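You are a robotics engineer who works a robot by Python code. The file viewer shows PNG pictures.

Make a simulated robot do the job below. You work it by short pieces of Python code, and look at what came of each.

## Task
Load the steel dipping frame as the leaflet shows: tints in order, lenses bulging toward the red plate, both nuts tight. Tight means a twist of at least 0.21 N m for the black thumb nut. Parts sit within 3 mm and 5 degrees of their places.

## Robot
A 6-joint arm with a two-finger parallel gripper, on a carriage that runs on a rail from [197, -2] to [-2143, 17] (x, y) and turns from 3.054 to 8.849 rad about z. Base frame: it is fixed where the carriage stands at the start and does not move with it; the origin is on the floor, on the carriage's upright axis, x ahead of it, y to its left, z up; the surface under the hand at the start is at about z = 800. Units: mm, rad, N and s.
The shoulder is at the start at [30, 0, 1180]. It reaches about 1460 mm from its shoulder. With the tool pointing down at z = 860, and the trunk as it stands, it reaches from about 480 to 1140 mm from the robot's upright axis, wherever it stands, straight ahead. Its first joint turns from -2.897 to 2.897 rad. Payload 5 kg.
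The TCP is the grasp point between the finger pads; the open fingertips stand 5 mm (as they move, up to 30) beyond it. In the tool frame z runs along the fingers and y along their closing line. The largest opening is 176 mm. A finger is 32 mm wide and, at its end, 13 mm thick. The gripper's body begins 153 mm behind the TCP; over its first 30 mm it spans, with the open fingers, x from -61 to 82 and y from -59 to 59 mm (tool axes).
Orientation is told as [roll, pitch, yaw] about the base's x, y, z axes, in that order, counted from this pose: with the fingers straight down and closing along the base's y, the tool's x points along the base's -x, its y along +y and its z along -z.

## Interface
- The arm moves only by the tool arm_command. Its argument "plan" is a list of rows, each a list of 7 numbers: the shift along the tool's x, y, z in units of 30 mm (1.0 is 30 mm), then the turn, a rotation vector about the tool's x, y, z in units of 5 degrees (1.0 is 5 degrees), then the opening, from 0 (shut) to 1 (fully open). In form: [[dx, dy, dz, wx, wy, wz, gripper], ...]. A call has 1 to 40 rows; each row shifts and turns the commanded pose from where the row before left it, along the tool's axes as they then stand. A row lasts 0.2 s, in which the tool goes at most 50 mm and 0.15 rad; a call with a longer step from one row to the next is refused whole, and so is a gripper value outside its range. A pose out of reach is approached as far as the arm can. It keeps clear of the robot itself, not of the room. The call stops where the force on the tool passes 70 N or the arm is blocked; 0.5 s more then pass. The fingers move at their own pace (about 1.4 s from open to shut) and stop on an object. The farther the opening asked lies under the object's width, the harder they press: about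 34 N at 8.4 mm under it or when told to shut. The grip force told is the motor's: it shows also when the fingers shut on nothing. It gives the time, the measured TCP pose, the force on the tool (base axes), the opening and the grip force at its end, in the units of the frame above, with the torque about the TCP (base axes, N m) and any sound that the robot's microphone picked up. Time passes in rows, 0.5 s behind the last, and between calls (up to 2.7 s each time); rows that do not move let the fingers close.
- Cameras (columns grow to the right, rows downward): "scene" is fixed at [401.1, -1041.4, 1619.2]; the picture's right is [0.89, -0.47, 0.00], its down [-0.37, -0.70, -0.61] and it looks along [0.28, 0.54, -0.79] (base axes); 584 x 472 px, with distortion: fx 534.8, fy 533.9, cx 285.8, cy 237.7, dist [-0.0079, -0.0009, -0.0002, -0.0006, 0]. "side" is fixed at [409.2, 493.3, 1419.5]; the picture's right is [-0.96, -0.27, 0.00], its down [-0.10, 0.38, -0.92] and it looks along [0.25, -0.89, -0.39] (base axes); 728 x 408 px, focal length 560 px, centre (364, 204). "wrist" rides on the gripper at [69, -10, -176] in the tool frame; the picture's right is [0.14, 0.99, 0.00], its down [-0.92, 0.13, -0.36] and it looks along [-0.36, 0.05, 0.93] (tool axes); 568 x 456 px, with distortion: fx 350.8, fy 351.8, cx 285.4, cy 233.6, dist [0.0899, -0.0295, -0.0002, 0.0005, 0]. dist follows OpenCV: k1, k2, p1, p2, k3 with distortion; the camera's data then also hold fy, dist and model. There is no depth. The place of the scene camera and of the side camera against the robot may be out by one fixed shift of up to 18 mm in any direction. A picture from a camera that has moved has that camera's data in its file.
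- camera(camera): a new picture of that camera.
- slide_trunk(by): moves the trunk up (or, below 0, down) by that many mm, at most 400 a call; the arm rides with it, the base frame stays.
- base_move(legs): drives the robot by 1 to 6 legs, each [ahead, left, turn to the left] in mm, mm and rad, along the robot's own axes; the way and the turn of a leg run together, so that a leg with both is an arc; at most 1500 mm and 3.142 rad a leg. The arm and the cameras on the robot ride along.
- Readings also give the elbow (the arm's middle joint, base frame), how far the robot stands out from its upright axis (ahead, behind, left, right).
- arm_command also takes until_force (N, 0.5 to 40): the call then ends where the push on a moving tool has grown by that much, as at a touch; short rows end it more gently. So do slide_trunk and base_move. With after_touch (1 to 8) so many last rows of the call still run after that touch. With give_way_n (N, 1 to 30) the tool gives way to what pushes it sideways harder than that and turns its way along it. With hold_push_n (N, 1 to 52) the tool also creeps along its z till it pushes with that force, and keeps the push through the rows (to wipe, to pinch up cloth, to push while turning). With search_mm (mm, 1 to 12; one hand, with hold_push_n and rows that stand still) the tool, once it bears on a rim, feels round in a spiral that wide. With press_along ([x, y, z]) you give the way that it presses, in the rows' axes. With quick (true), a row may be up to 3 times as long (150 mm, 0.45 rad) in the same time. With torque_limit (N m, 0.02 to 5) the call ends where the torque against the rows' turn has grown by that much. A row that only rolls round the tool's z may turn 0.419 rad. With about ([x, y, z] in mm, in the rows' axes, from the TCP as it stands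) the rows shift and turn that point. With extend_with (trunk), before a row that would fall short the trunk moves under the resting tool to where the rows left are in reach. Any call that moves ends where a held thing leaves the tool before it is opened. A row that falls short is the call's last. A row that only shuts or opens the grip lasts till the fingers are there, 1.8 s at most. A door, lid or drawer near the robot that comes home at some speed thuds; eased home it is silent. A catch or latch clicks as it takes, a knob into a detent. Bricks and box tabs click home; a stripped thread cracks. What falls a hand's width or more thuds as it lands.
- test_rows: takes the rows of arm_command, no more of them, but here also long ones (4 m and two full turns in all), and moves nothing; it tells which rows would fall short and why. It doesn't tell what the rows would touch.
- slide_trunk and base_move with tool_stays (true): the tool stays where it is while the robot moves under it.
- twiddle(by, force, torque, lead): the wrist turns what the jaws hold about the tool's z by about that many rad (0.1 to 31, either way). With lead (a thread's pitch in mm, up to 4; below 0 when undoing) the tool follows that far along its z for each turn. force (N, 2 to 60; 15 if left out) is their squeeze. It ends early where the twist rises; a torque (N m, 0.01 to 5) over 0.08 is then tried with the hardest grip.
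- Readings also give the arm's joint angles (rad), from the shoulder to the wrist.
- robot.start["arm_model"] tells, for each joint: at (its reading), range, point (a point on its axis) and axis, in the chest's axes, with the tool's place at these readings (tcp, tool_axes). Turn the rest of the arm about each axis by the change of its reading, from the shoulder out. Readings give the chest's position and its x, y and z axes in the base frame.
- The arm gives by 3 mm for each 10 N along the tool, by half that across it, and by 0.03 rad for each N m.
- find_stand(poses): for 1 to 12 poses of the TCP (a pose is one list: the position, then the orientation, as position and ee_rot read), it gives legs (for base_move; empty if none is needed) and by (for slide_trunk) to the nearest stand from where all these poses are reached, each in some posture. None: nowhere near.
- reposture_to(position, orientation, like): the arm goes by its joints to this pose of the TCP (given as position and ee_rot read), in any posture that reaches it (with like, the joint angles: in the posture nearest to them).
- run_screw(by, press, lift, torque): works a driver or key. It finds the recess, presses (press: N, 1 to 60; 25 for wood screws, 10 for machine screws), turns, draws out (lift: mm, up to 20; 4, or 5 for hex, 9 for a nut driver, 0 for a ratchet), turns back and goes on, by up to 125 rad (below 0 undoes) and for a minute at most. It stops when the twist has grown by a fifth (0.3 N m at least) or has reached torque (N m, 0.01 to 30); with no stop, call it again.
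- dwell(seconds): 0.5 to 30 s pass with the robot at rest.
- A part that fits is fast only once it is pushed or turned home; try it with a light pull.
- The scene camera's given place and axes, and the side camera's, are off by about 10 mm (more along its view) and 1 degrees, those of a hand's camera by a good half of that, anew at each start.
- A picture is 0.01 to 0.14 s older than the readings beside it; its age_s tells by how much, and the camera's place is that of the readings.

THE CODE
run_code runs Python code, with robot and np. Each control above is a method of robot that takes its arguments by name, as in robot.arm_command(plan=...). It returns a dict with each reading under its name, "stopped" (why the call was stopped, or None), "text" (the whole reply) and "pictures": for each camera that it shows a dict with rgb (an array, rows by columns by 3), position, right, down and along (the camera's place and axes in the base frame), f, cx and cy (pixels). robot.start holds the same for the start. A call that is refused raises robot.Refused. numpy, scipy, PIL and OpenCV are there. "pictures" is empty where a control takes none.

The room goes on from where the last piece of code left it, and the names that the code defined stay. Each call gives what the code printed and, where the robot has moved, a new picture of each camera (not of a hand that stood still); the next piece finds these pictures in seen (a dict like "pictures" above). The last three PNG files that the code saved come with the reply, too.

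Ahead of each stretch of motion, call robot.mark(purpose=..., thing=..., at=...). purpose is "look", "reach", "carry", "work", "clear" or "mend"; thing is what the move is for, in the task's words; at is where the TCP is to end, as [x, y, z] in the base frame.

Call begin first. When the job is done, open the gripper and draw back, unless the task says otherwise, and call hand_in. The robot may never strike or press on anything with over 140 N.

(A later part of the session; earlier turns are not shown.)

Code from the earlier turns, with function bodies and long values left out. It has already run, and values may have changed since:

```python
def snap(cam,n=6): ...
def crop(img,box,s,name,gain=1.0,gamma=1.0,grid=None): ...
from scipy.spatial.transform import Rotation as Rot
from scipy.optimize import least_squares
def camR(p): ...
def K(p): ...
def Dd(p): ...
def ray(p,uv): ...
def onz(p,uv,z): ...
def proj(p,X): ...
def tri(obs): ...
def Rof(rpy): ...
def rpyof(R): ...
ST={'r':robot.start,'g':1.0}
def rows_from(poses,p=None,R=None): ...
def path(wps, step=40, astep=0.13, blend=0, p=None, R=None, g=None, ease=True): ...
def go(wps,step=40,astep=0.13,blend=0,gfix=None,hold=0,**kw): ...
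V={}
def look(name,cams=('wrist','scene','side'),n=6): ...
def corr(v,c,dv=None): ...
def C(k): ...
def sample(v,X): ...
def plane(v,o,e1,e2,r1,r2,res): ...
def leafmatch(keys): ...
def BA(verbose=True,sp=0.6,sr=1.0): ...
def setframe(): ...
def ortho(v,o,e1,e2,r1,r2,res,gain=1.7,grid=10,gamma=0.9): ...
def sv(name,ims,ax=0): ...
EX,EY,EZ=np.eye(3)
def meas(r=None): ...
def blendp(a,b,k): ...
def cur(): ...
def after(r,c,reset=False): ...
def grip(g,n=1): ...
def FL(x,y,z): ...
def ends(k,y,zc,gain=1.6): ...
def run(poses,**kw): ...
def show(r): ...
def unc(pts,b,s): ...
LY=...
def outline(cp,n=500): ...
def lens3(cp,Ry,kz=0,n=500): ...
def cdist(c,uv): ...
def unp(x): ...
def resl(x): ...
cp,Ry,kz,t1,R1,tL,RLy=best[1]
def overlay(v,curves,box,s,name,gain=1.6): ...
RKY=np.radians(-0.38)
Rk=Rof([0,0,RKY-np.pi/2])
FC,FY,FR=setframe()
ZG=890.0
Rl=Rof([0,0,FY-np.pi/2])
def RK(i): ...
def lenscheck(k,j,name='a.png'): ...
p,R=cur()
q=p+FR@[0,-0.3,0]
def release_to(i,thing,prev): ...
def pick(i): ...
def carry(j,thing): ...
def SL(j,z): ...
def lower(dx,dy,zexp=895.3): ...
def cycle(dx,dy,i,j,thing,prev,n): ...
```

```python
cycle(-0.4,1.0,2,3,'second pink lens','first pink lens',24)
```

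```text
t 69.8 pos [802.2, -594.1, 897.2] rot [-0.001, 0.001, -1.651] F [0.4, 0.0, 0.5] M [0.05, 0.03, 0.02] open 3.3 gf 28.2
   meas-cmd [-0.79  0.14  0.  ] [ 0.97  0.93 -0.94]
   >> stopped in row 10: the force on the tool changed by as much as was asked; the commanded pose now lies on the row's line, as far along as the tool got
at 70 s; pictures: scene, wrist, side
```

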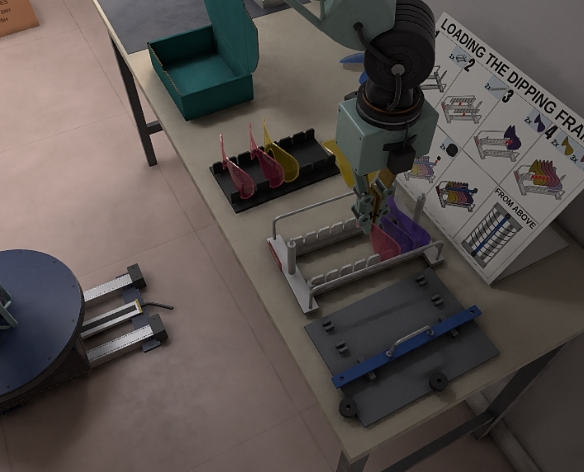

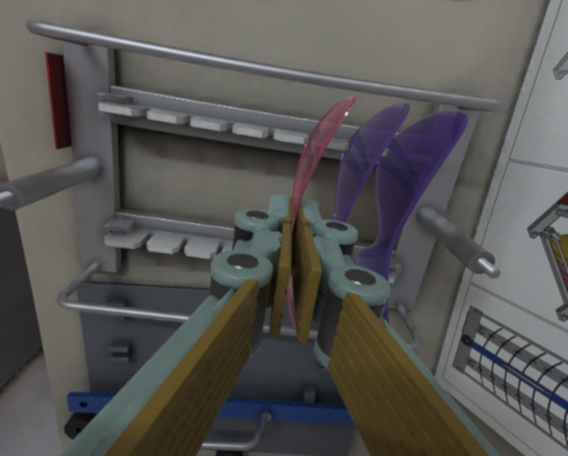

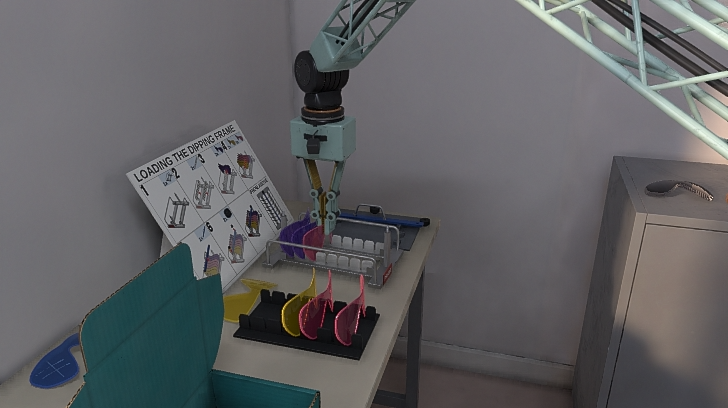

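```python
def nxt(i,j,thing,prev,n):
    release_to(i,thing,prev); look(n+1,n=3)
    crop(V['S%d'%(n+1)]['rgb'],(280,160,460,300),6,'c.png',1.9,0.8,10)
    if pick(i):
        ST['zp']=ST['r']['position'][2]
        carry(j,thing); look(n+2); lenscheck('W%d'%(n+2),j)
def cycle(dx,dy,i,j,thing,prev,n):
    if lower(dx,dy,ST['zp']+5.8): nxt(i,j,thing,prev,n)
nxt(2,3,'second pink lens','first pink lens',24)
```

```text
t 70.5 pos [802.2, -594.2, 897.2] rot [-0.001, 0.001, -1.651] F [0.2, 0.0, 0.4] M [0.0, 0.01, 0.01] open 10.9 gf 0.0
   meas-cmd [-0.79  0.04  0.  ] [ 0.97  0.93 -0.94]
   >> mean force: [-0.18, -0.21, 0.14]
t 73.5 pos [708.7, -336.1, 920.2] rot [0.004, 0.001, -1.575] F [0.1, 0.3, -0.8] M [-0.03, 0.0, 0.0] open 15.0 gf 0.1
   meas-cmd [-1.9   0.24  2.2 ] [ 0.98 -4.01  2.43]
t 75.1 pos [711.7, -337.0, 889.5] rot [0.004, 0.003, -1.575] F [-0.3, 0.6, -0.1] M [0.02, -0.01, 0.0] open 15.0 gf 0.1
   meas-cmd [ 1.1  -0.66 -0.5 ] [ 2.98 -4.02  2.42]
t 75.9 pos [711.2, -338.0, 889.5] rot [0.005, 0.003, -1.575] F [-1.2, 0.4, 0.0] M [-0.01, -0.01, -0.02] open 3.3 gf 28.6
   meas-cmd [ 0.44 -1.57 -0.43] [ 2.55 -4.44  2.07]
   >> mean force: [0.02, 0.27, 0.15]
t 79.2 pos [776.3, -591.2, 923.5] rot [-0.001, -0.003, -1.652] F [0.3, 0.6, 0.2] M [-0.03, -0.09, 0.02] open 3.3 gf 28.8
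   meas-cmd [-0.02  1.96 -2.5 ] [-2.91  1.24 -2.06]
tcp local [ -7.22  -0.08 925.72]
at 79 s; pictures: scene, wrist, side, c.png, a.png
```

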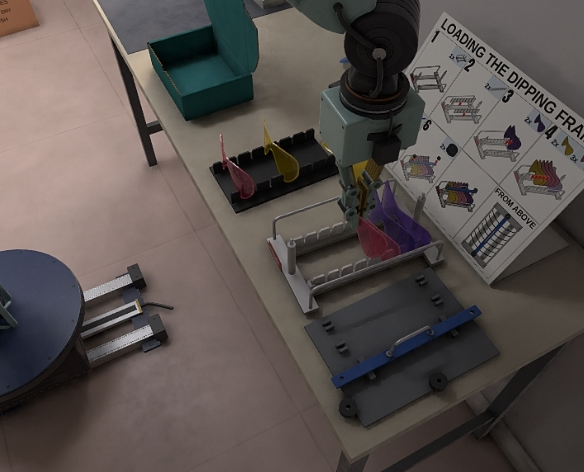

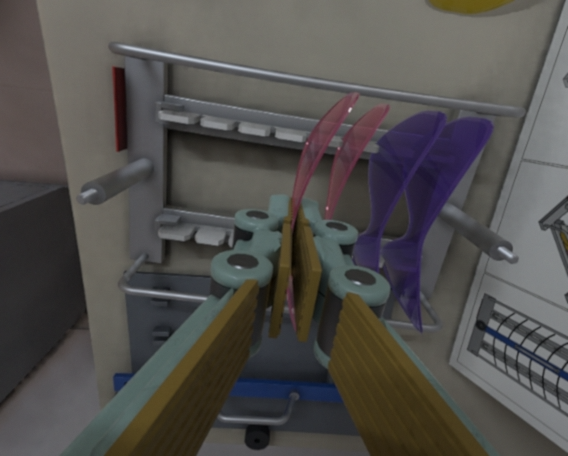

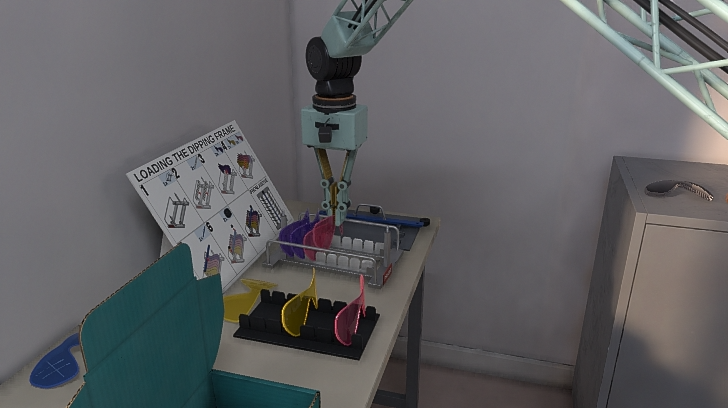

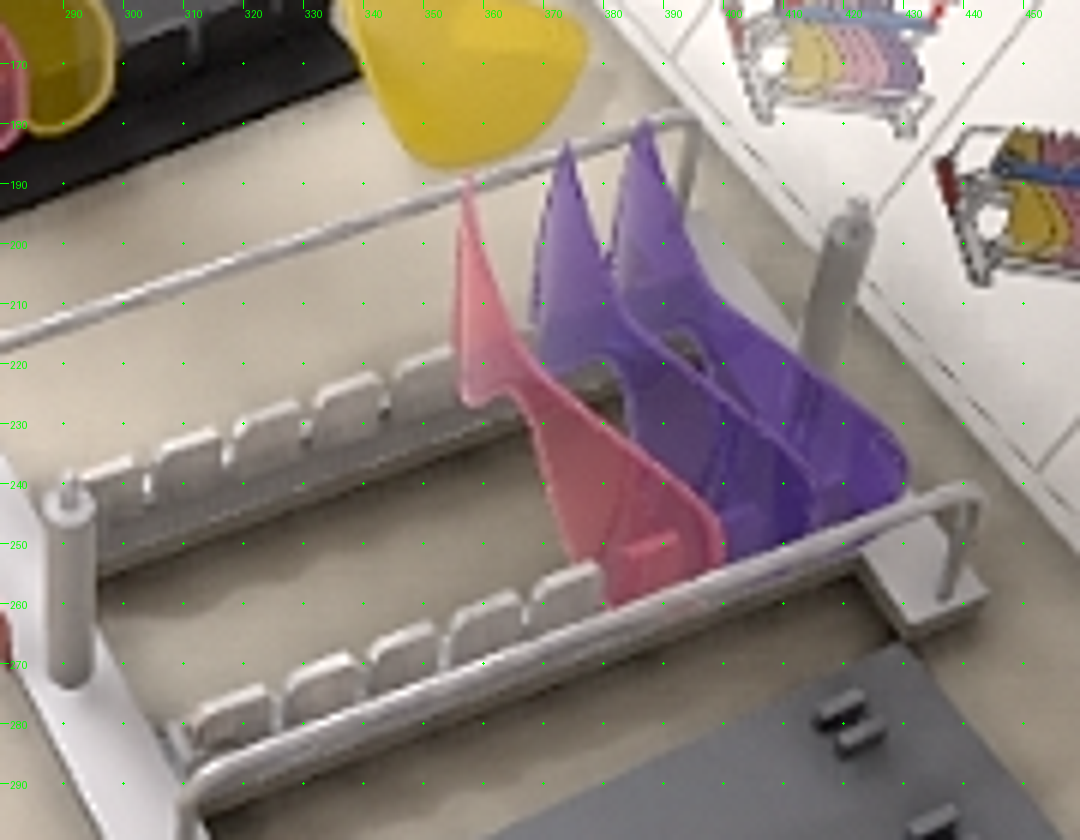

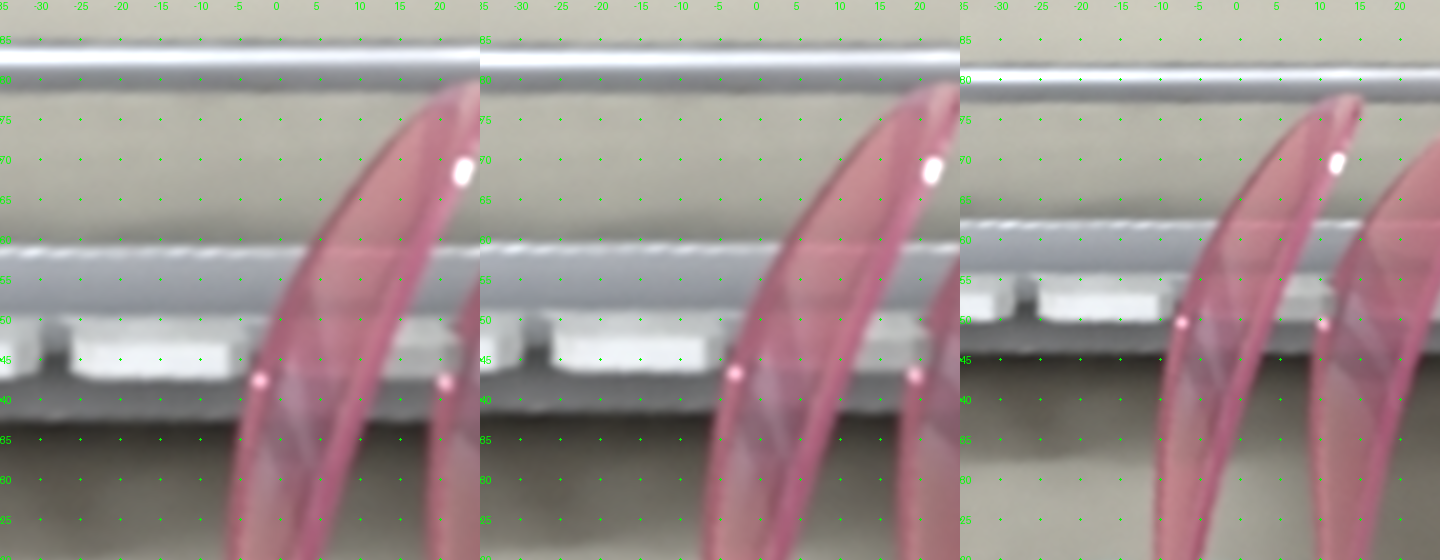

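```python
cycle(0.0,-2.1,0,4,'third pink lens','second pink lens',27)
```

```text
t 81.7 pos [777.3, -594.8, 896.7] rot [0.001, -0.001, -1.651] F [0.6, 0.0, -0.5] M [0.03, -0.05, 0.07] open 3.3 gf 28.0
   meas-cmd [1.15 0.24 0.  ] [-0.75 -1.05 -0.83]
   >> stopped in row 10: the force on the tool changed by as much as was asked; the commanded pose now lies on the row's line, as far along as the tool got
t 82.5 pos [773.6, -594.0, 895.1] rot [0.001, -0.001, -1.651] F [0.1, 0.4, 0.5] M [0.0, 0.01, 0.01] open 10.5 gf 0.0
   meas-cmd [-2.55  1.04 -1.6 ] [-0.75 -1.05 -0.83]
   >> mean force: [0.65, 0.29, 0.2]
t 85.5 pos [646.8, -337.1, 918.3] rot [-0.005, 0.003, -1.578] F [0.6, 0.5, 0.3] M [0.06, 0.04, 0.03] open 15.0 gf 0.0
   meas-cmd [ 0.2  -1.19  0.3 ] [ 3.03  4.98 -0.56]
t 87.2 pos [647.4, -335.4, 891.4] rot [-0.003, 0.003, -1.578] F [-0.2, -0.3, -0.7] M [0.03, -0.06, 0.03] open 15.0 gf 0.0
   meas-cmd [0.8  0.51 1.4 ] [ 3.02  2.98 -0.57]
t 87.9 pos [647.4, -335.4, 891.4] rot [-0.003, 0.003, -1.578] F [0.9, 0.3, -0.1] M [0.0, 0.0, 0.02] open 3.1 gf 28.5
   meas-cmd [0.69 0.44 1.2 ] [ 2.59  2.55 -0.49]
   >> mean force: [0.11, 0.17, -0.18]
t 91.4 pos [750.8, -592.0, 925.6] rot [0.001, 0.001, -1.647] F [-0.4, 0.3, 0.1] M [-0.01, 0.02, -0.02] open 3.1 gf 28.7
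   meas-cmd [ 1.4  -0.97 -0.4 ] [ 0.92 -1.07  2.94]
tcp local [-34.04  -0.4  925.96]
at 91 s; pictures: scene, wrist, side, c.png, a.png
```

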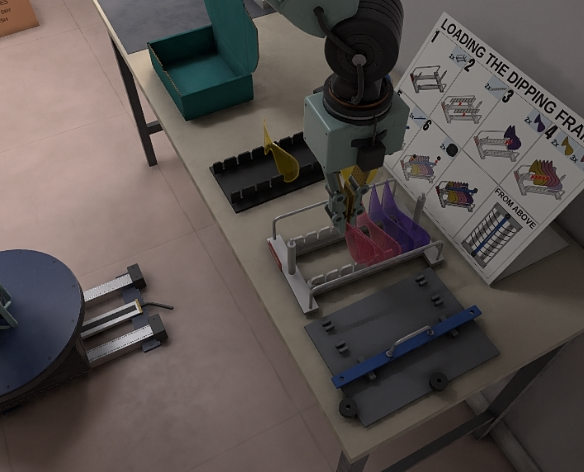

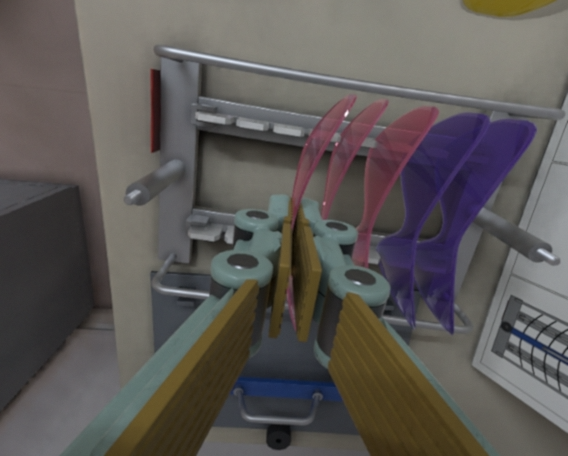

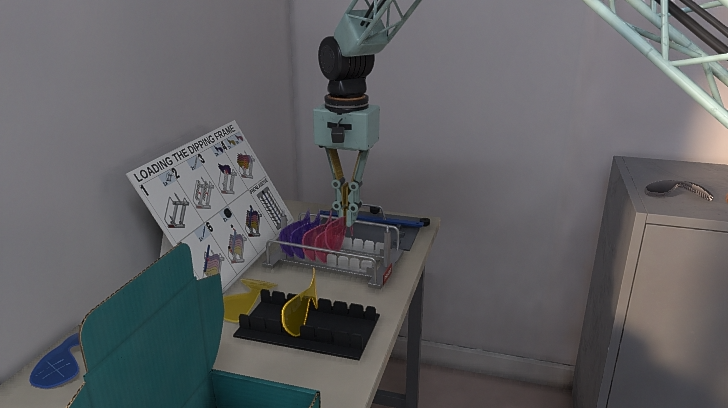

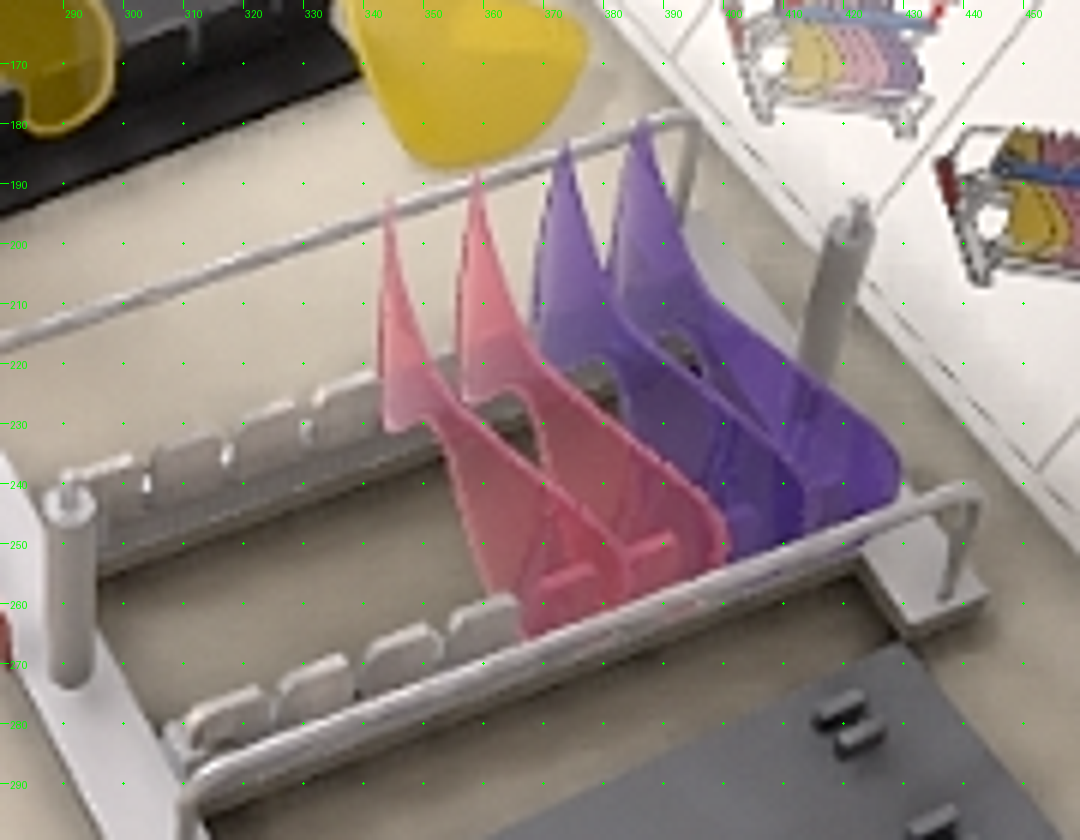

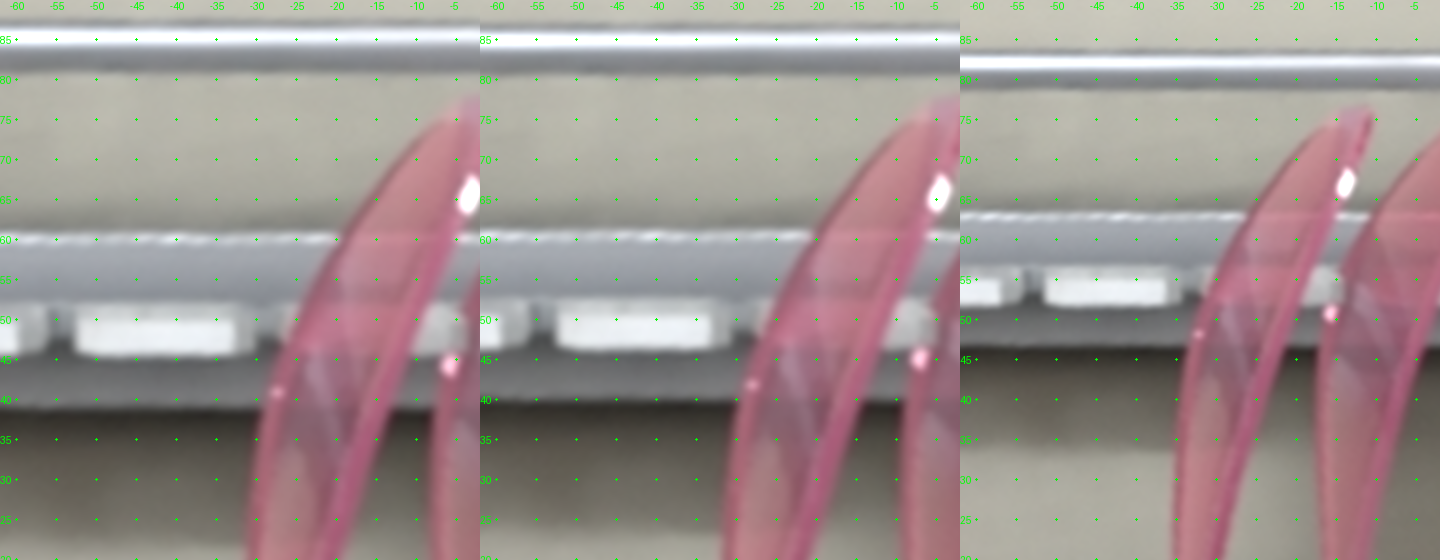

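```python
cycle(-1.9,0.9,3,5,'first yellow lens','third pink lens',30)
```

```text
t 93.9 pos [748.0, -590.8, 895.9] rot [0.005, 0.0, -1.647] F [2.6, -0.3, 0.1] M [-0.02, -0.18, 0.03] open 3.1 gf 28.5
   meas-cmd [ 0.26 -0.71  0.  ] [-0.49 -4.87  2.61]
   >> stopped in row 10: the force on the tool changed by as much as was asked; the commanded pose now lies on the row's line, as far along as the tool got
t 94.5 pos [746.8, -590.1, 896.9] rot [0.001, 0.004, -1.657] F [0.7, 0.0, -0.6] M [0.02, -0.02, 0.01] open 10.8 gf 0.0
   meas-cmd [-0.94 -0.01  1.  ] [ 3.8  -1.21 -7.39]
   >> mean force: [1.54, -0.03, 0.14]
t 97.3 pos [742.4, -336.6, 918.7] rot [0.003, -0.003, -1.582] F [-0.5, 0.2, -0.4] M [0.01, 0.01, 0.0] open 14.5 gf 0.0
   meas-cmd [-0.2  -0.05  0.7 ] [-3.03 -2.97 -4.57]
t 98.9 pos [742.6, -337.6, 891.5] rot [0.003, -0.001, -1.582] F [0.4, 0.2, -0.4] M [0.0, -0.04, -0.02] open 14.5 gf 0.1
   meas-cmd [ 0.   -1.05  1.5 ] [-1.03 -2.99 -4.57]
t 99.6 pos [742.5, -337.5, 891.5] rot [0.003, -0.001, -1.58] F [-0.3, 0.0, 0.2] M [-0.01, -0.01, 0.01] open 3.3 gf 28.5
   meas-cmd [-0.1  -0.8   1.29] [-0.88 -2.56 -1.92]
   >> mean force: [0.09, 0.11, -0.36]
t 102.9 pos [723.4, -590.2, 926.5] rot [0.002, 0.0, -1.647] F [-0.2, -0.1, 0.7] M [-0.01, -0.02, -0.01] open 3.3 gf 28.4
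   meas-cmd [ 0.91 -1.3   0.5 ] [-0.16 -1.99  2.94]
tcp local [-61.09  -0.44 926.06]
at 103 s; pictures: scene, wrist, side, c.png, a.png
```

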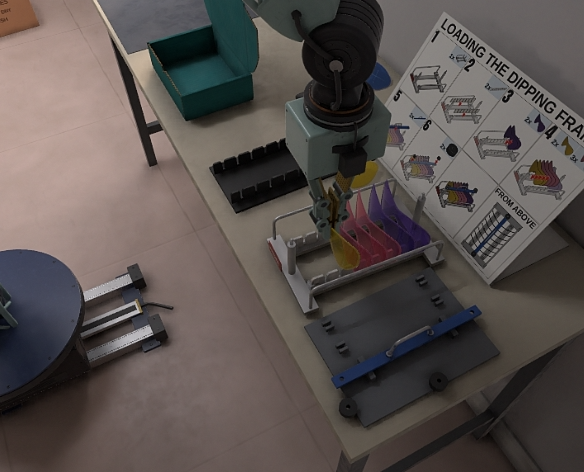

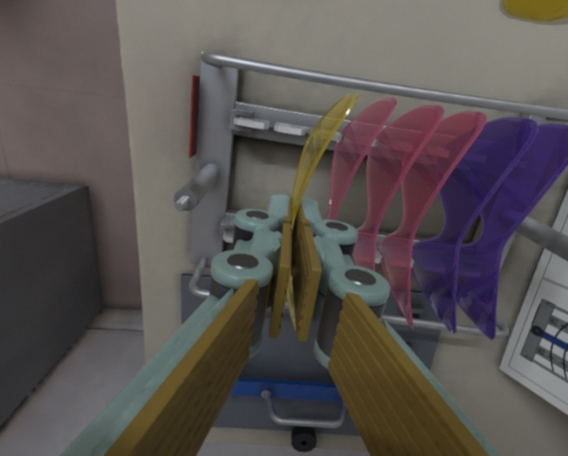

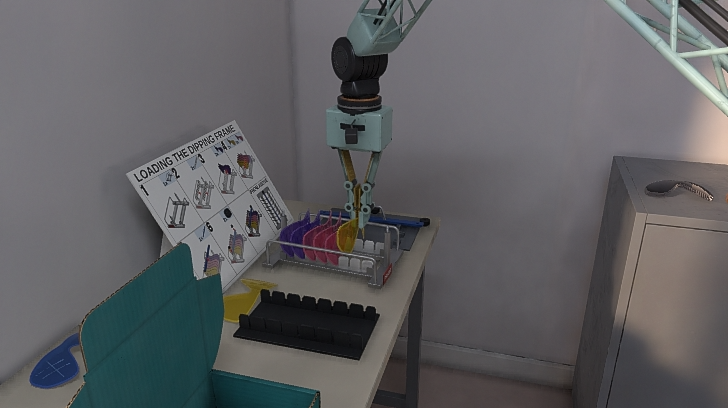

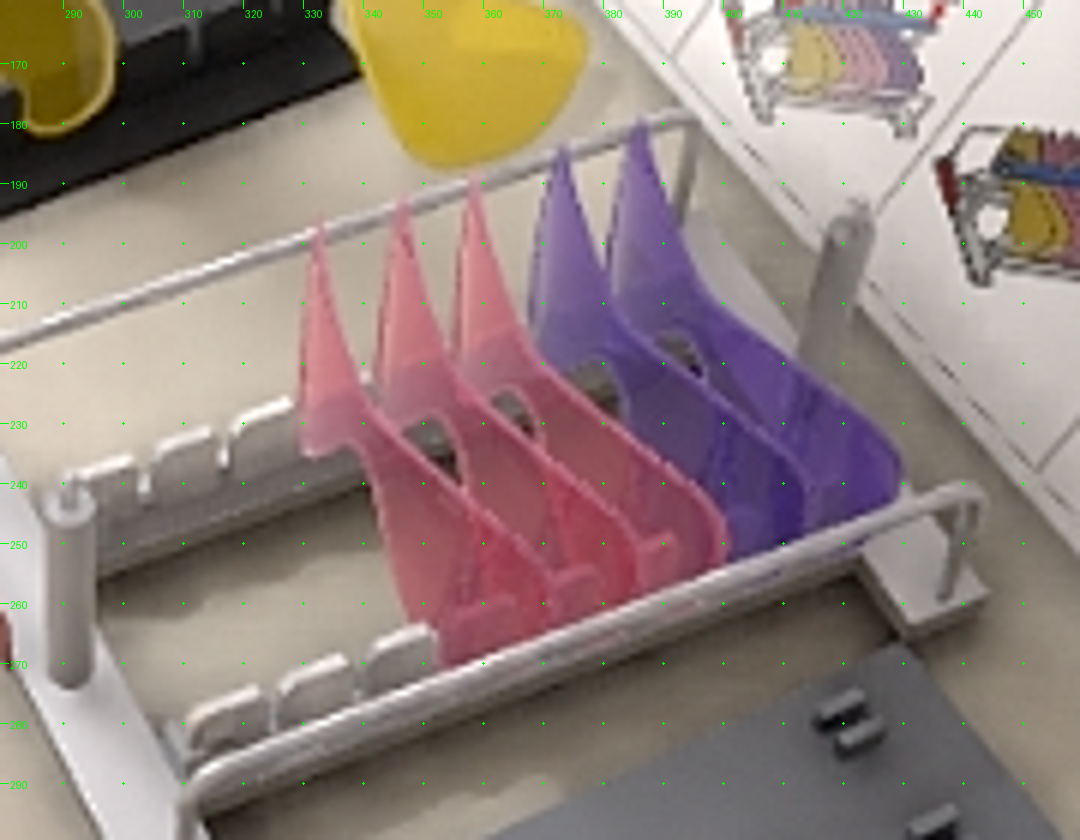

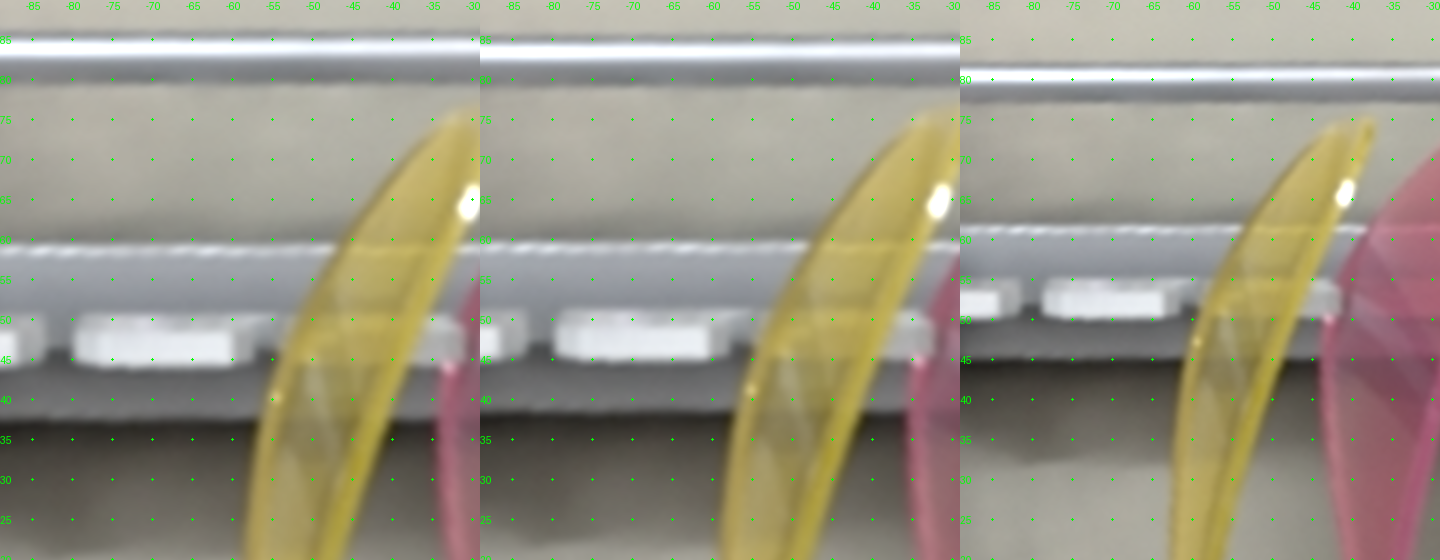

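```python
print(lower(-0.9,0.4,ST['zp']+5.5))
look(33)
LY['W15']=unc([(1030,428),(1060,420),(1130,437),(1185,480),(1215,530),(1220,555),(1205,577),(1140,605),(1070,627),(1038,640),(1029,660),(1045,690),(1085,733),(1110,768),(1095,787),(1040,797),(1000,796),(1007,470),(990,540),(978,610)],(0,0),2.5)
LY['W16']=unc([(920,555),(960,542),(1020,552),(1070,575),(890,600),(870,680),(855,770),(835,855),(1070,797),(990,820),(940,838),(926,860),(945,895),(995,950),(1033,1000),(1010,1025),(930,1039),(870,1036)],(120,0),3)
CV={k:C(k) for k in ['W0','W1','S0','D0','W15','W16']}
RL=np.array([[0,0,-1],[0,-1,0],[-1,0,0.]])
s=least_squares(resl,np.r_[cp.ravel(),138,0,t1,0,4,0,tL,0,-2,-10],loss='soft_l1',max_nfev=60)
cp,Ry,kz,t1,R1,tL,RLy=unp(s.x); LM=lens3(cp,Ry,kz); WL=tL+LM@RLy.T
print(s.cost,s.x[22:]); print(cp.T); print(WL.min(0),WL.max(0))
sv('a.png',[ortho(C('W15'),[0,0,z],EX,EY,(820,975),(-480,-270),1/4.8,1.8) for z in (818,831)],1)
sv('b.png',[ortho(C(k),[0,y,0],EX,EZ,(610,890),(790,850),1/5.4,3.5) for k,y in (('D33',-288.5),('D33',-379),('S33',-383))])
print(ST['r']['text'])
```

```text
t 105.5 pos [722.8, -587.8, 896.7] rot [0.0, 0.002, -1.647] F [0.2, 0.4, 0.5] M [0.03, -0.01, 0.0] open 3.3 gf 28.1
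   meas-cmd [1.08 0.77 0.  ] [2.01 0.07 2.61]
   >> stopped in row 11: the force on the tool changed by as much as was asked; the commanded pose now lies on the row's line, as far along as the tool got
True
23.262339429436533 [ 138.2     0.26  741.78 -335.67  810.38    0.28    4.11   -0.8   942.24 -391.12  822.29    0.27   -2.48  -10.63]
[[ 0.   12.43 32.48 72.4  75.04 74.76 59.48 45.42 29.12 17.    0.  ]
 [71.09 74.48 78.01 70.29 60.71 40.48  8.66 -0.12 13.97 32.62 51.03]]
[ 858.28 -461.23  798.05] [ 947.44 -310.01  820.97]
time: 105.5
position: [722.8, -587.8, 896.7]
ee_rot: [0.0, 0.002, -1.647]
contact_force: [0.2, 0.4, 0.5]
moment: [0.03, -0.01, 0.0]
opening: 3.3
grip_force: 28.1
joint angles: [0.705, 0.927, 0.0, 1.438, 0.0, 0.777, 0.942]
elbow: [443.9, -356.7, 1532.8]
joints allow a turn about the tool's z of: [1.92, -3.84]
trunk travel left (down, up): [-147.0, 203.0]
robot x, y, heading: [-2.5, 1.1, 0.003]
stands out: [794.0, 2374.0, 360.0, 659.0]
chest position: [-0.2, 0.0, 1180.3]
chest axes: [[1.0, 0.0, 0.0], [0.0, 1.0, 0.0], [0.0, 0.0, 1.0]]
stopped in row 11: the force on the tool changed by as much as was asked; the commanded pose now lies on the row's line, as far along as the tool got
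at 105 s; pictures: scene, wrist, side, a.png, b.png
```

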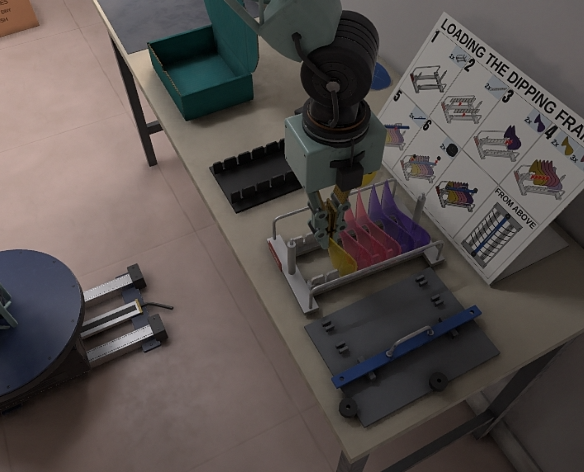

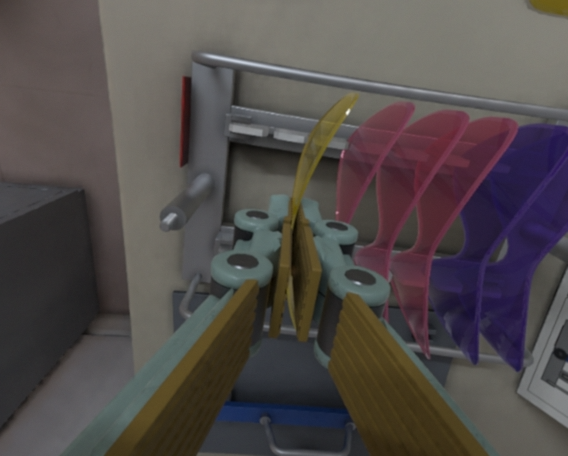

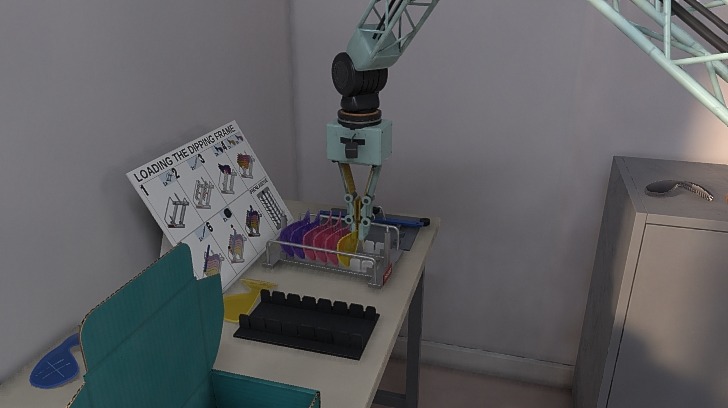

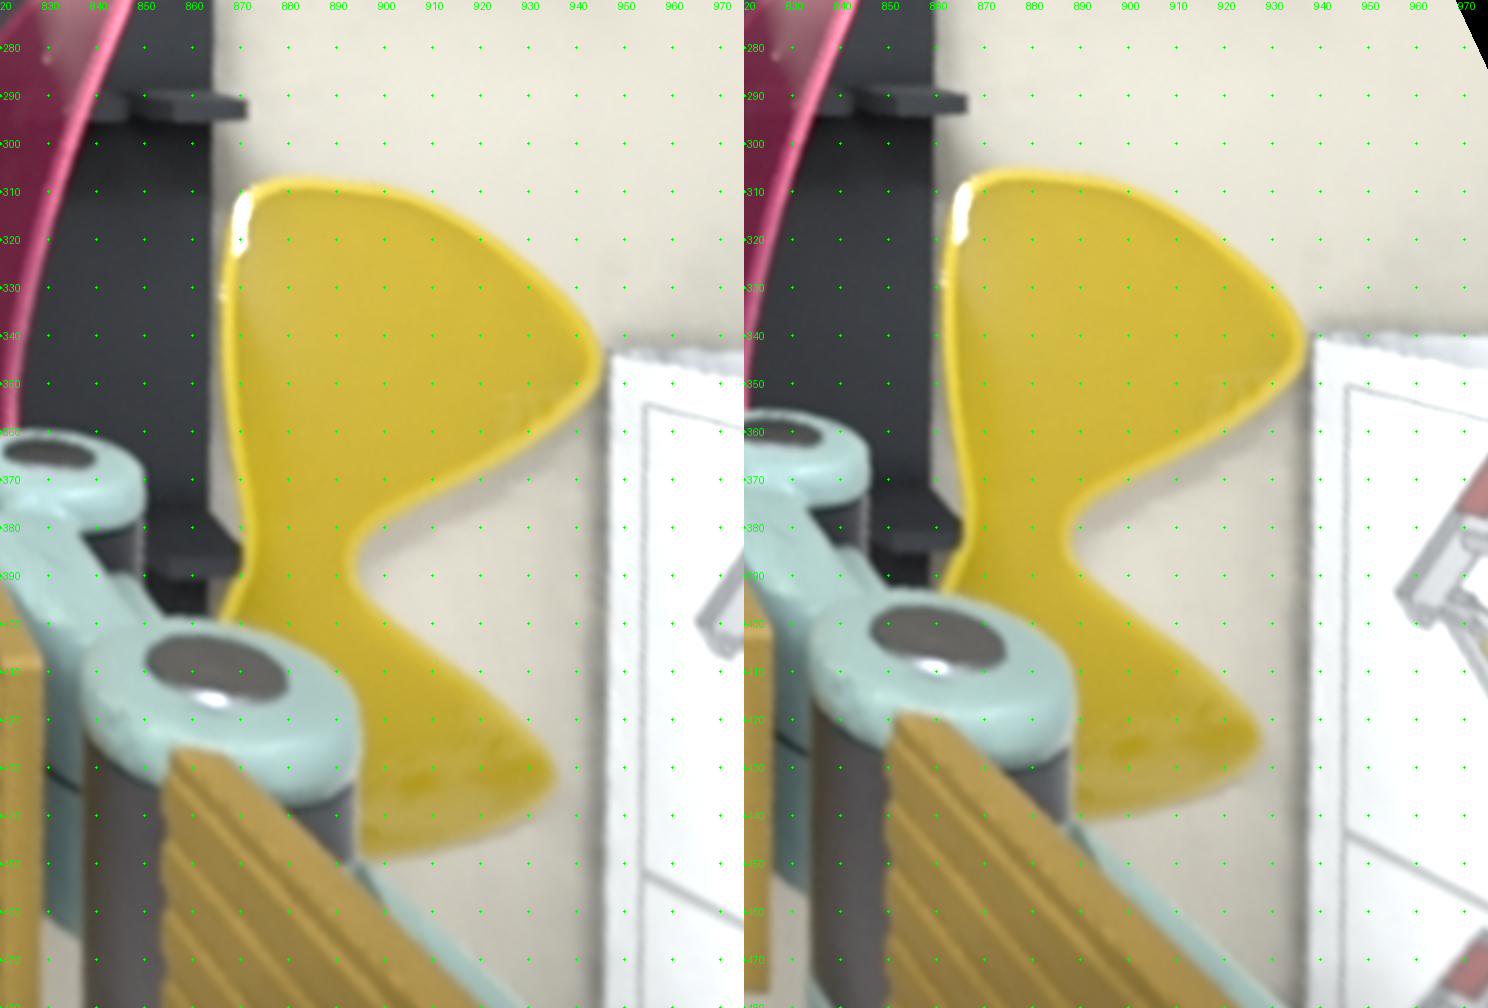

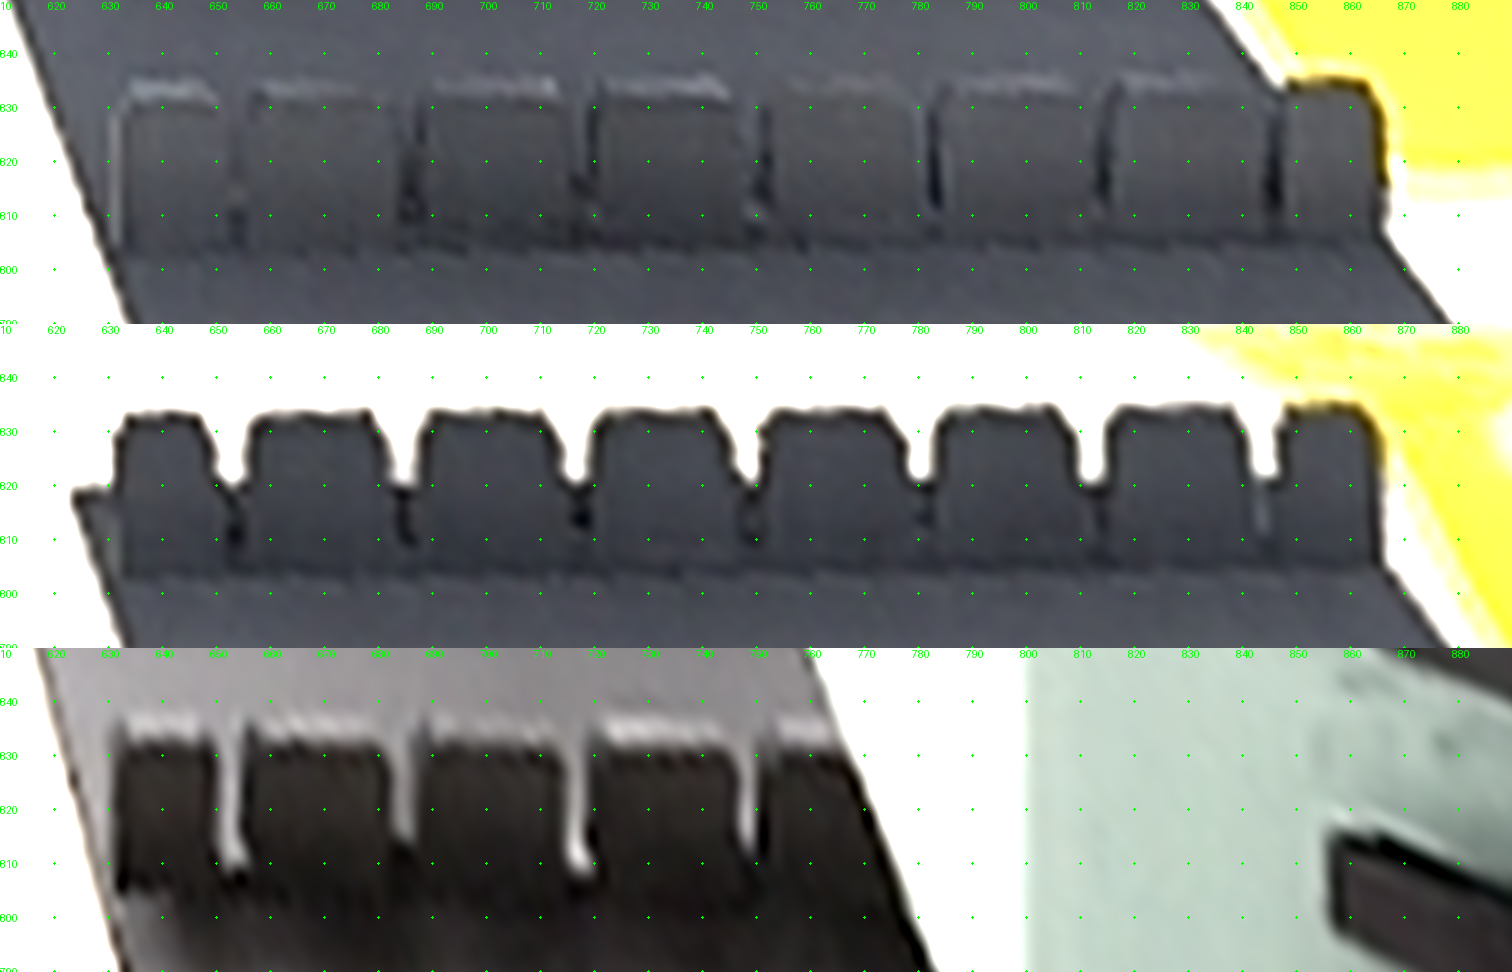

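```python
from matplotlib.path import Path as MP
```

```text
Traceback (most recent call last):
  File "code40", line 2, in <module>
    from matplotlib.path import Path as MP
ModuleNotFoundError: No module named 'matplotlib'
at 105 s; pictures: none, as the robot has not moved
```

```python
W2d=(tL+lens3(cp,Ry,kz,2000)@RLy.T)[:,:2]; Lz=lens3(cp,Ry,kz,2000)
comb=np.array([(x,y) for x in np.arange(800,868,1.) for y in (-384.8,-379.6)])
top=(Lz[:,2]>68); low=(Lz[:,2]<55)&(abs(Lz[:,1])<45)
def gr(al,s):
    u=np.array([-np.cos(al),np.sin(al)]); w=np.array([np.sin(al),np.cos(al)]); o=np.array([900,-386.6])
    a=(W2d-o)@u; b=(W2d-o)@w-s; m=abs(b)<16
    hi=a[m&top].max(); lo=a[m&low].min()
    l1=a[m&low&(b<0)].min(); l2=a[m&low&(b>0)].min()
    ca=(comb-o)@u; cb=(comb-o)@w-s
    cl=np.hypot(np.maximum(0,np.maximum(hi-ca,ca-hi-21)),np.maximum(0,abs(cb)-16)).min()
    it=np.where(m&top)[0][a[m&top].argmax()]
    return dict(al=np.degrees(al),s=s,w=hi-lo,d=l1-l2,cl=cl,c=o+u*(hi+lo)/2+w*s,top=Lz[it,1:],tb=b[it])
for ad in [-40,-35,-30,-25,-20,20,25,30,35,40,45]:
    g=min([gr(np.radians(ad),s) for s in np.arange(-20,20,0.25)],key=lambda g:abs(g['d'])); print({k:np.round(v,1) for k,v in g.items()})
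```

```text
Traceback (most recent call last):
  File "code41", line 15, in <module>
    g=min([gr(np.radians(ad),s) for s in np.arange(-20,20,0.25)],key=lambda g:abs(g['d'])); print({k:np.round(v,1) for k,v in g.items()})
           ~~^^^^^^^^^^^^^^^^^^
  File "code41", line 9, in gr
    l1=a[m&low&(b<0)].min(); l2=a[m&low&(b>0)].min()
                                ~~~~~~~~~~~~~~~~~~^^
ValueError: zero-size array to reduction operation minimum which has no identity
at 105 s; pictures: none, as the robot has not moved
```

```python
def best(ad):
    L=[]
    for s in np.arange(-20,20,0.25):
        try: L.append(gr(np.radians(ad),s))
        except ValueError: pass
    return min(L,key=lambda g:abs(g['d']))
for ad in [-35,-30,-25,-20,-15,6,20,25,30,35,40]:
    print({k:np.round(v,1).tolist() for k,v in best(ad).items()})
```

```text
{'al': -35.0, 's': 5.8, 'w': 118.8, 'd': 0.1, 'cl': 16.7, 'c': [898.7, -380.5], 'top': [45.1, 79.0], 'tb': -15.9}
{'al': -30.0, 's': 11.0, 'w': 108.3, 'd': 0.1, 'cl': 2.1, 'c': [900.4, -373.6], 'top': [31.8, 77.9], 'tb': -15.9}
{'al': -25.0, 's': 16.2, 'w': 99.2, 'd': 0.1, 'cl': 0.0, 'c': [902.4, -367.6], 'top': [20.0, 76.4], 'tb': -15.9}
{'al': -20.0, 's': -6.8, 'w': 54.8, 'd': -0.8, 'cl': 10.7, 'c': [879.7, -401.2], 'top': [43.0, 78.9], 'tb': -15.9}
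{'al': -15.0, 's': -5.8, 'w': 51.5, 'd': -0.0, 'cl': 4.0, 'c': [881.2, -397.6], 'top': [37.0, 78.4], 'tb': -15.9}
{'al': 6.0, 's': 0.0, 'w': 41.2, 'd': 0.0, 'cl': 0.0, 'c': [887.6, -385.3], 'top': [16.0, 75.5], 'tb': -15.9}
{'al': 20.0, 's': 4.0, 'w': 48.0, 'd': -0.4, 'cl': 0.0, 'c': [885.3, -377.0], 'top': [-29.2, 77.7], 'tb': 15.9}
{'al': 25.0, 's': 5.2, 'w': 50.5, 'd': -0.2, 'cl': 2.2, 'c': [884.4, -373.6], 'top': [-34.5, 78.2], 'tb': 15.9}
{'al': 30.0, 's': 6.2, 'w': 53.2, 'd': 0.0, 'cl': 9.2, 'c': [883.5, -369.9], 'top': [-40.1, 78.7], 'tb': 15.8}
{'al': 35.0, 's': 7.0, 'w': 56.4, 'd': -0.0, 'cl': 16.7, 'c': [882.8, -366.0], 'top': [-46.2, 79.1], 'tb': 15.9}
{'al': 40.0, 's': -13.2, 'w': 104.3, 'd': -0.3, 'cl': 0.0, 'c': [897.9, -402.1], 'top': [-26.7, 77.4], 'tb': 15.9}
at 105 s; pictures: none, as the robot has not moved
```

```python
al=np.radians(-17); g=best(-17); print(g)
uu=np.array([-np.cos(al),np.sin(al),0]); ww=np.array([np.sin(al),np.cos(al),0])
Ry_=Rof([0,0,-np.pi/2-al]); py=np.array([*g['c'],837.0])
Rin=Ry_.T@RLy; tin=Ry_.T@(tL-py)
def tool_for(tl,Rl_): R=Rl_@Rin.T; return tl-R@tin,R
RKR=Rot.from_euler('z',RKY).as_matrix()
ph,Rh=tool_for(RK(0)+[-0.4,0,810.3],RKR); print(ph,Rh,rpyof(Rh))
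AM=robot.start['arm_model']; CH=np.array([-0.2,0,1180.3])
def fk(q,pts=False):
    R=np.eye(3);t=np.zeros(3);P_=[]
    for i in range(7):
        a=np.array(AM['axis'][i]);o=np.array(AM['point'][i]); P_.append(R@o+t+CH)
        if not a.any(): continue
        Q=Rot.from_rotvec(a/np.linalg.norm(a)*(q[i]-AM['at'][i])).as_matrix(); t=t+R@(o-Q@o); R=R@Q
    o=(R@np.array(AM['tcp'])+t+CH,R@np.array(AM['tool_axes']).T)
    return (o,P_) if pts else o
def ik(p,R,q0):
    def f(x):
        a,A=fk(np.r_[x[:2],0,x[2:]]); return np.r_[(a-p)/300,Rot.from_matrix(A@R.T).as_rotvec()]
    x=least_squares(f,np.r_[q0[:2],q0[3:]]).x; return np.r_[x[:2],0,x[2:]]
def ikpath(ps,q):
    out=[]
    for a,b,g in ps: q=ik(a,b,q); out.append(q)
    return np.array(out)
q0=ik(py,Ry_,np.array(ST['r']['joint angles'])); print(q0)
def swing(Ra,Rb,n,sgn):
    # tilt the tool's z from Ra's to Rb's while rolling about it
    za,zb=Ra[:,2],Rb[:,2]; ax=np.cross(za,zb); an=np.arctan2(np.linalg.norm(ax),za@zb); ax/=np.linalg.norm(ax)
    ro=Rot.from_matrix((Rot.from_rotvec(ax*an).as_matrix()@Ra).T@Rb).as_rotvec()[2]
    if ro*sgn<0: ro+=sgn*2*np.pi
    return [Rot.from_rotvec(ax*an*s).as_matrix()@Ra@Rot.from_rotvec([0,0,ro*s]).as_matrix() for s in np.linspace(0,1,n+1)[1:]],ro
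for sg in (1,-1):
    Rs,ro=swing(Ry_,Rh,6,sg); a=py+[-10,0,130]; b=ph+[0,0,80]
    ps=[(a+(b-a)*(i+1)/6,R,0) for i,R in enumerate(Rs)]+[(ph,Rh,0)]
    Q=ikpath(ps,q0); print(np.degrees(ro)); print(Q); print(np.array(fk(Q[-1],True)[1]))
    print(robot.test_rows(plan=rows_from([(a,Ry_,0)]+ps))['text'])
```

```text
{'al': np.float64(-17.0), 's': np.float64(-6.0), 'w': np.float64(53.25331643147706), 'd': np.float64(0.6925866459953012), 'cl': np.float64(6.395516562338079), 'c': array([ 880.92, -398.71]), 'top': array([39.09, 78.63]), 'tb': np.float64(-15.836644831148057)}
[ 630.05 -321.82  870.09] [[-0.01  0.02  1.  ]
 [-0.92 -0.39 -0.  ]
 [ 0.39 -0.92  0.02]] [-1.6   0.4   1.56]
[ 0.44  1.03  0.    1.34 -0.    0.77  0.84]
174.0559848630768
[[ 0.5   0.76  0.    1.7   0.28  0.46  1.05]
 [ 0.56  0.7   0.    1.99  1.58  0.27  0.21]
 [ 0.64  0.71  0.    2.22  2.34  0.64 -0.14]
 [ 0.73  0.82  0.    2.38  2.44  1.11  0.11]
 [ 0.81  1.    0.    2.47  2.36  1.56  0.42]
 [ 0.88  1.21  0.    2.48  2.18  1.93  0.73]
 [ 0.88  1.35  0.    2.38  2.16  1.96  0.68]]
[[  29.8     0.   1002.3 ]
 [  29.8     0.   1180.3 ]
 [ 151.55 -146.28 1222.41]
 [ 441.82 -494.98 1276.69]
 [ 411.79 -458.75 1126.78]
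 [ 297.15 -320.99  861.81]
 [ 367.13 -321.18  863.53]]
every row is in reach
-185.9440151369232
[[ 0.5   0.76  0.    1.7   0.28  0.46 -0.  ]
 [ 0.56  0.7   0.    1.99  1.58  0.27 -1.89]
 [ 0.64  0.71  0.    2.22  2.34  0.64 -3.28]
 [ 0.73  0.82  0.    2.38  2.44  1.11 -4.08]
 [ 0.81  1.    0.    2.47  2.36  1.56 -4.81]
 [ 0.88  1.21  0.    2.48  2.18  1.93 -5.56]
 [ 0.88  1.35  0.    2.38  2.16  1.96 -5.6 ]]
[[  29.8     0.   1002.3 ]
 [  29.8     0.   1180.3 ]
 [ 151.55 -146.28 1222.41]
 [ 441.82 -494.98 1276.69]
 [ 411.79 -458.75 1126.78]
 [ 297.15 -320.99  861.81]
 [ 367.13 -321.18  863.53]]
would fall short: row 4, 5, 6, 7, 8 (row 4: joint 6 at its end (1 is at the shoulder); short by 13.0 mm and 0.175 rad; another posture of the arm reaches the last pose; with extend_with the robot looks for a place from which the rows are in reach)
at 105 s; pictures: scene, wrist, side
```

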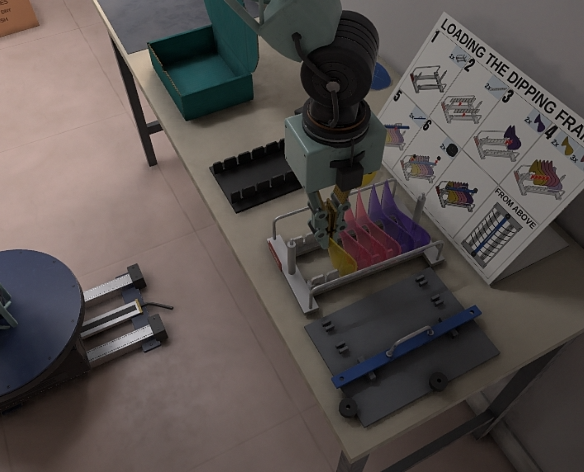

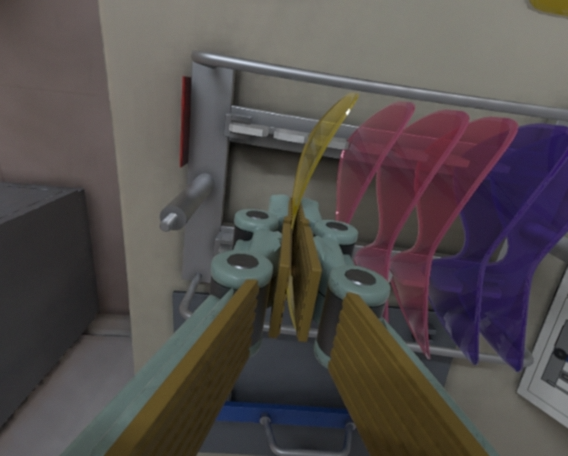

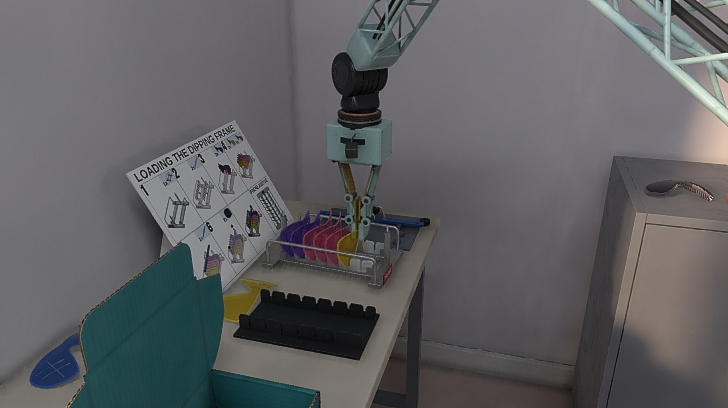

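```python
p,R=cur()
robot.mark(purpose='clear',thing='first yellow lens',at=list(p+[0,0,45]))
grip(11/176)
robot.mark(purpose='reach',thing='lying yellow lens',at=list(py))
p,R=cur(); pd=py-3*ww
go([(p+[0,0,36],R,11/176),(np.array([p[0],p[1],962]),R,14/176),(pd+[-25,-30,115],Ry_,68/176),(pd+[0,0,70],Ry_,68/176),(pd+[0,0,35],Ry_,68/176)],step=34,blend=15)
look(34)
def fing(p,R,op,z=12):
    o=[]
    for s in (-1,1):
        c=[(-16,op/2),(16,op/2),(16,op/2+14),(-16,op/2+14),(-16,op/2)]
        o+= [p+R@np.array([*(np.array(a)+(np.array(b)-a)*t)*[1,s],z]) for a,b in zip(c[:-1],c[1:]) for t in np.linspace(0,1,11)]
    return np.array(o)
overlay(C('W34'),[WL,fing(pd,Ry_,68,17)],(130,60,440,380),4.5,'a.png')
crop(V['S34']['rgb'],(270,110,460,300),6,'c.png',1.9,0.8,10)
```

```text
t 106.2 pos [722.8, -587.8, 896.7] rot [0.0, 0.002, -1.647] F [0.2, 0.2, 0.0] M [0.02, -0.05, 0.0] open 10.7 gf 0.1
   meas-cmd [1.08 0.77 0.  ] [2.01 0.07 2.61]
   >> mean force: [0.12, -0.18, 0.38]
t 109.2 pos [883.3, -401.4, 870.5] rot [0.001, -0.003, -1.273] F [-0.4, -0.4, -0.2] M [0.02, 0.0, 0.01] open 67.6 gf 0.2
   meas-cmd [ 1.5   0.18 -1.5 ] [-2.58 -1.83  1.09]
at 109 s; pictures: scene, wrist, side, a.png, c.png
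```

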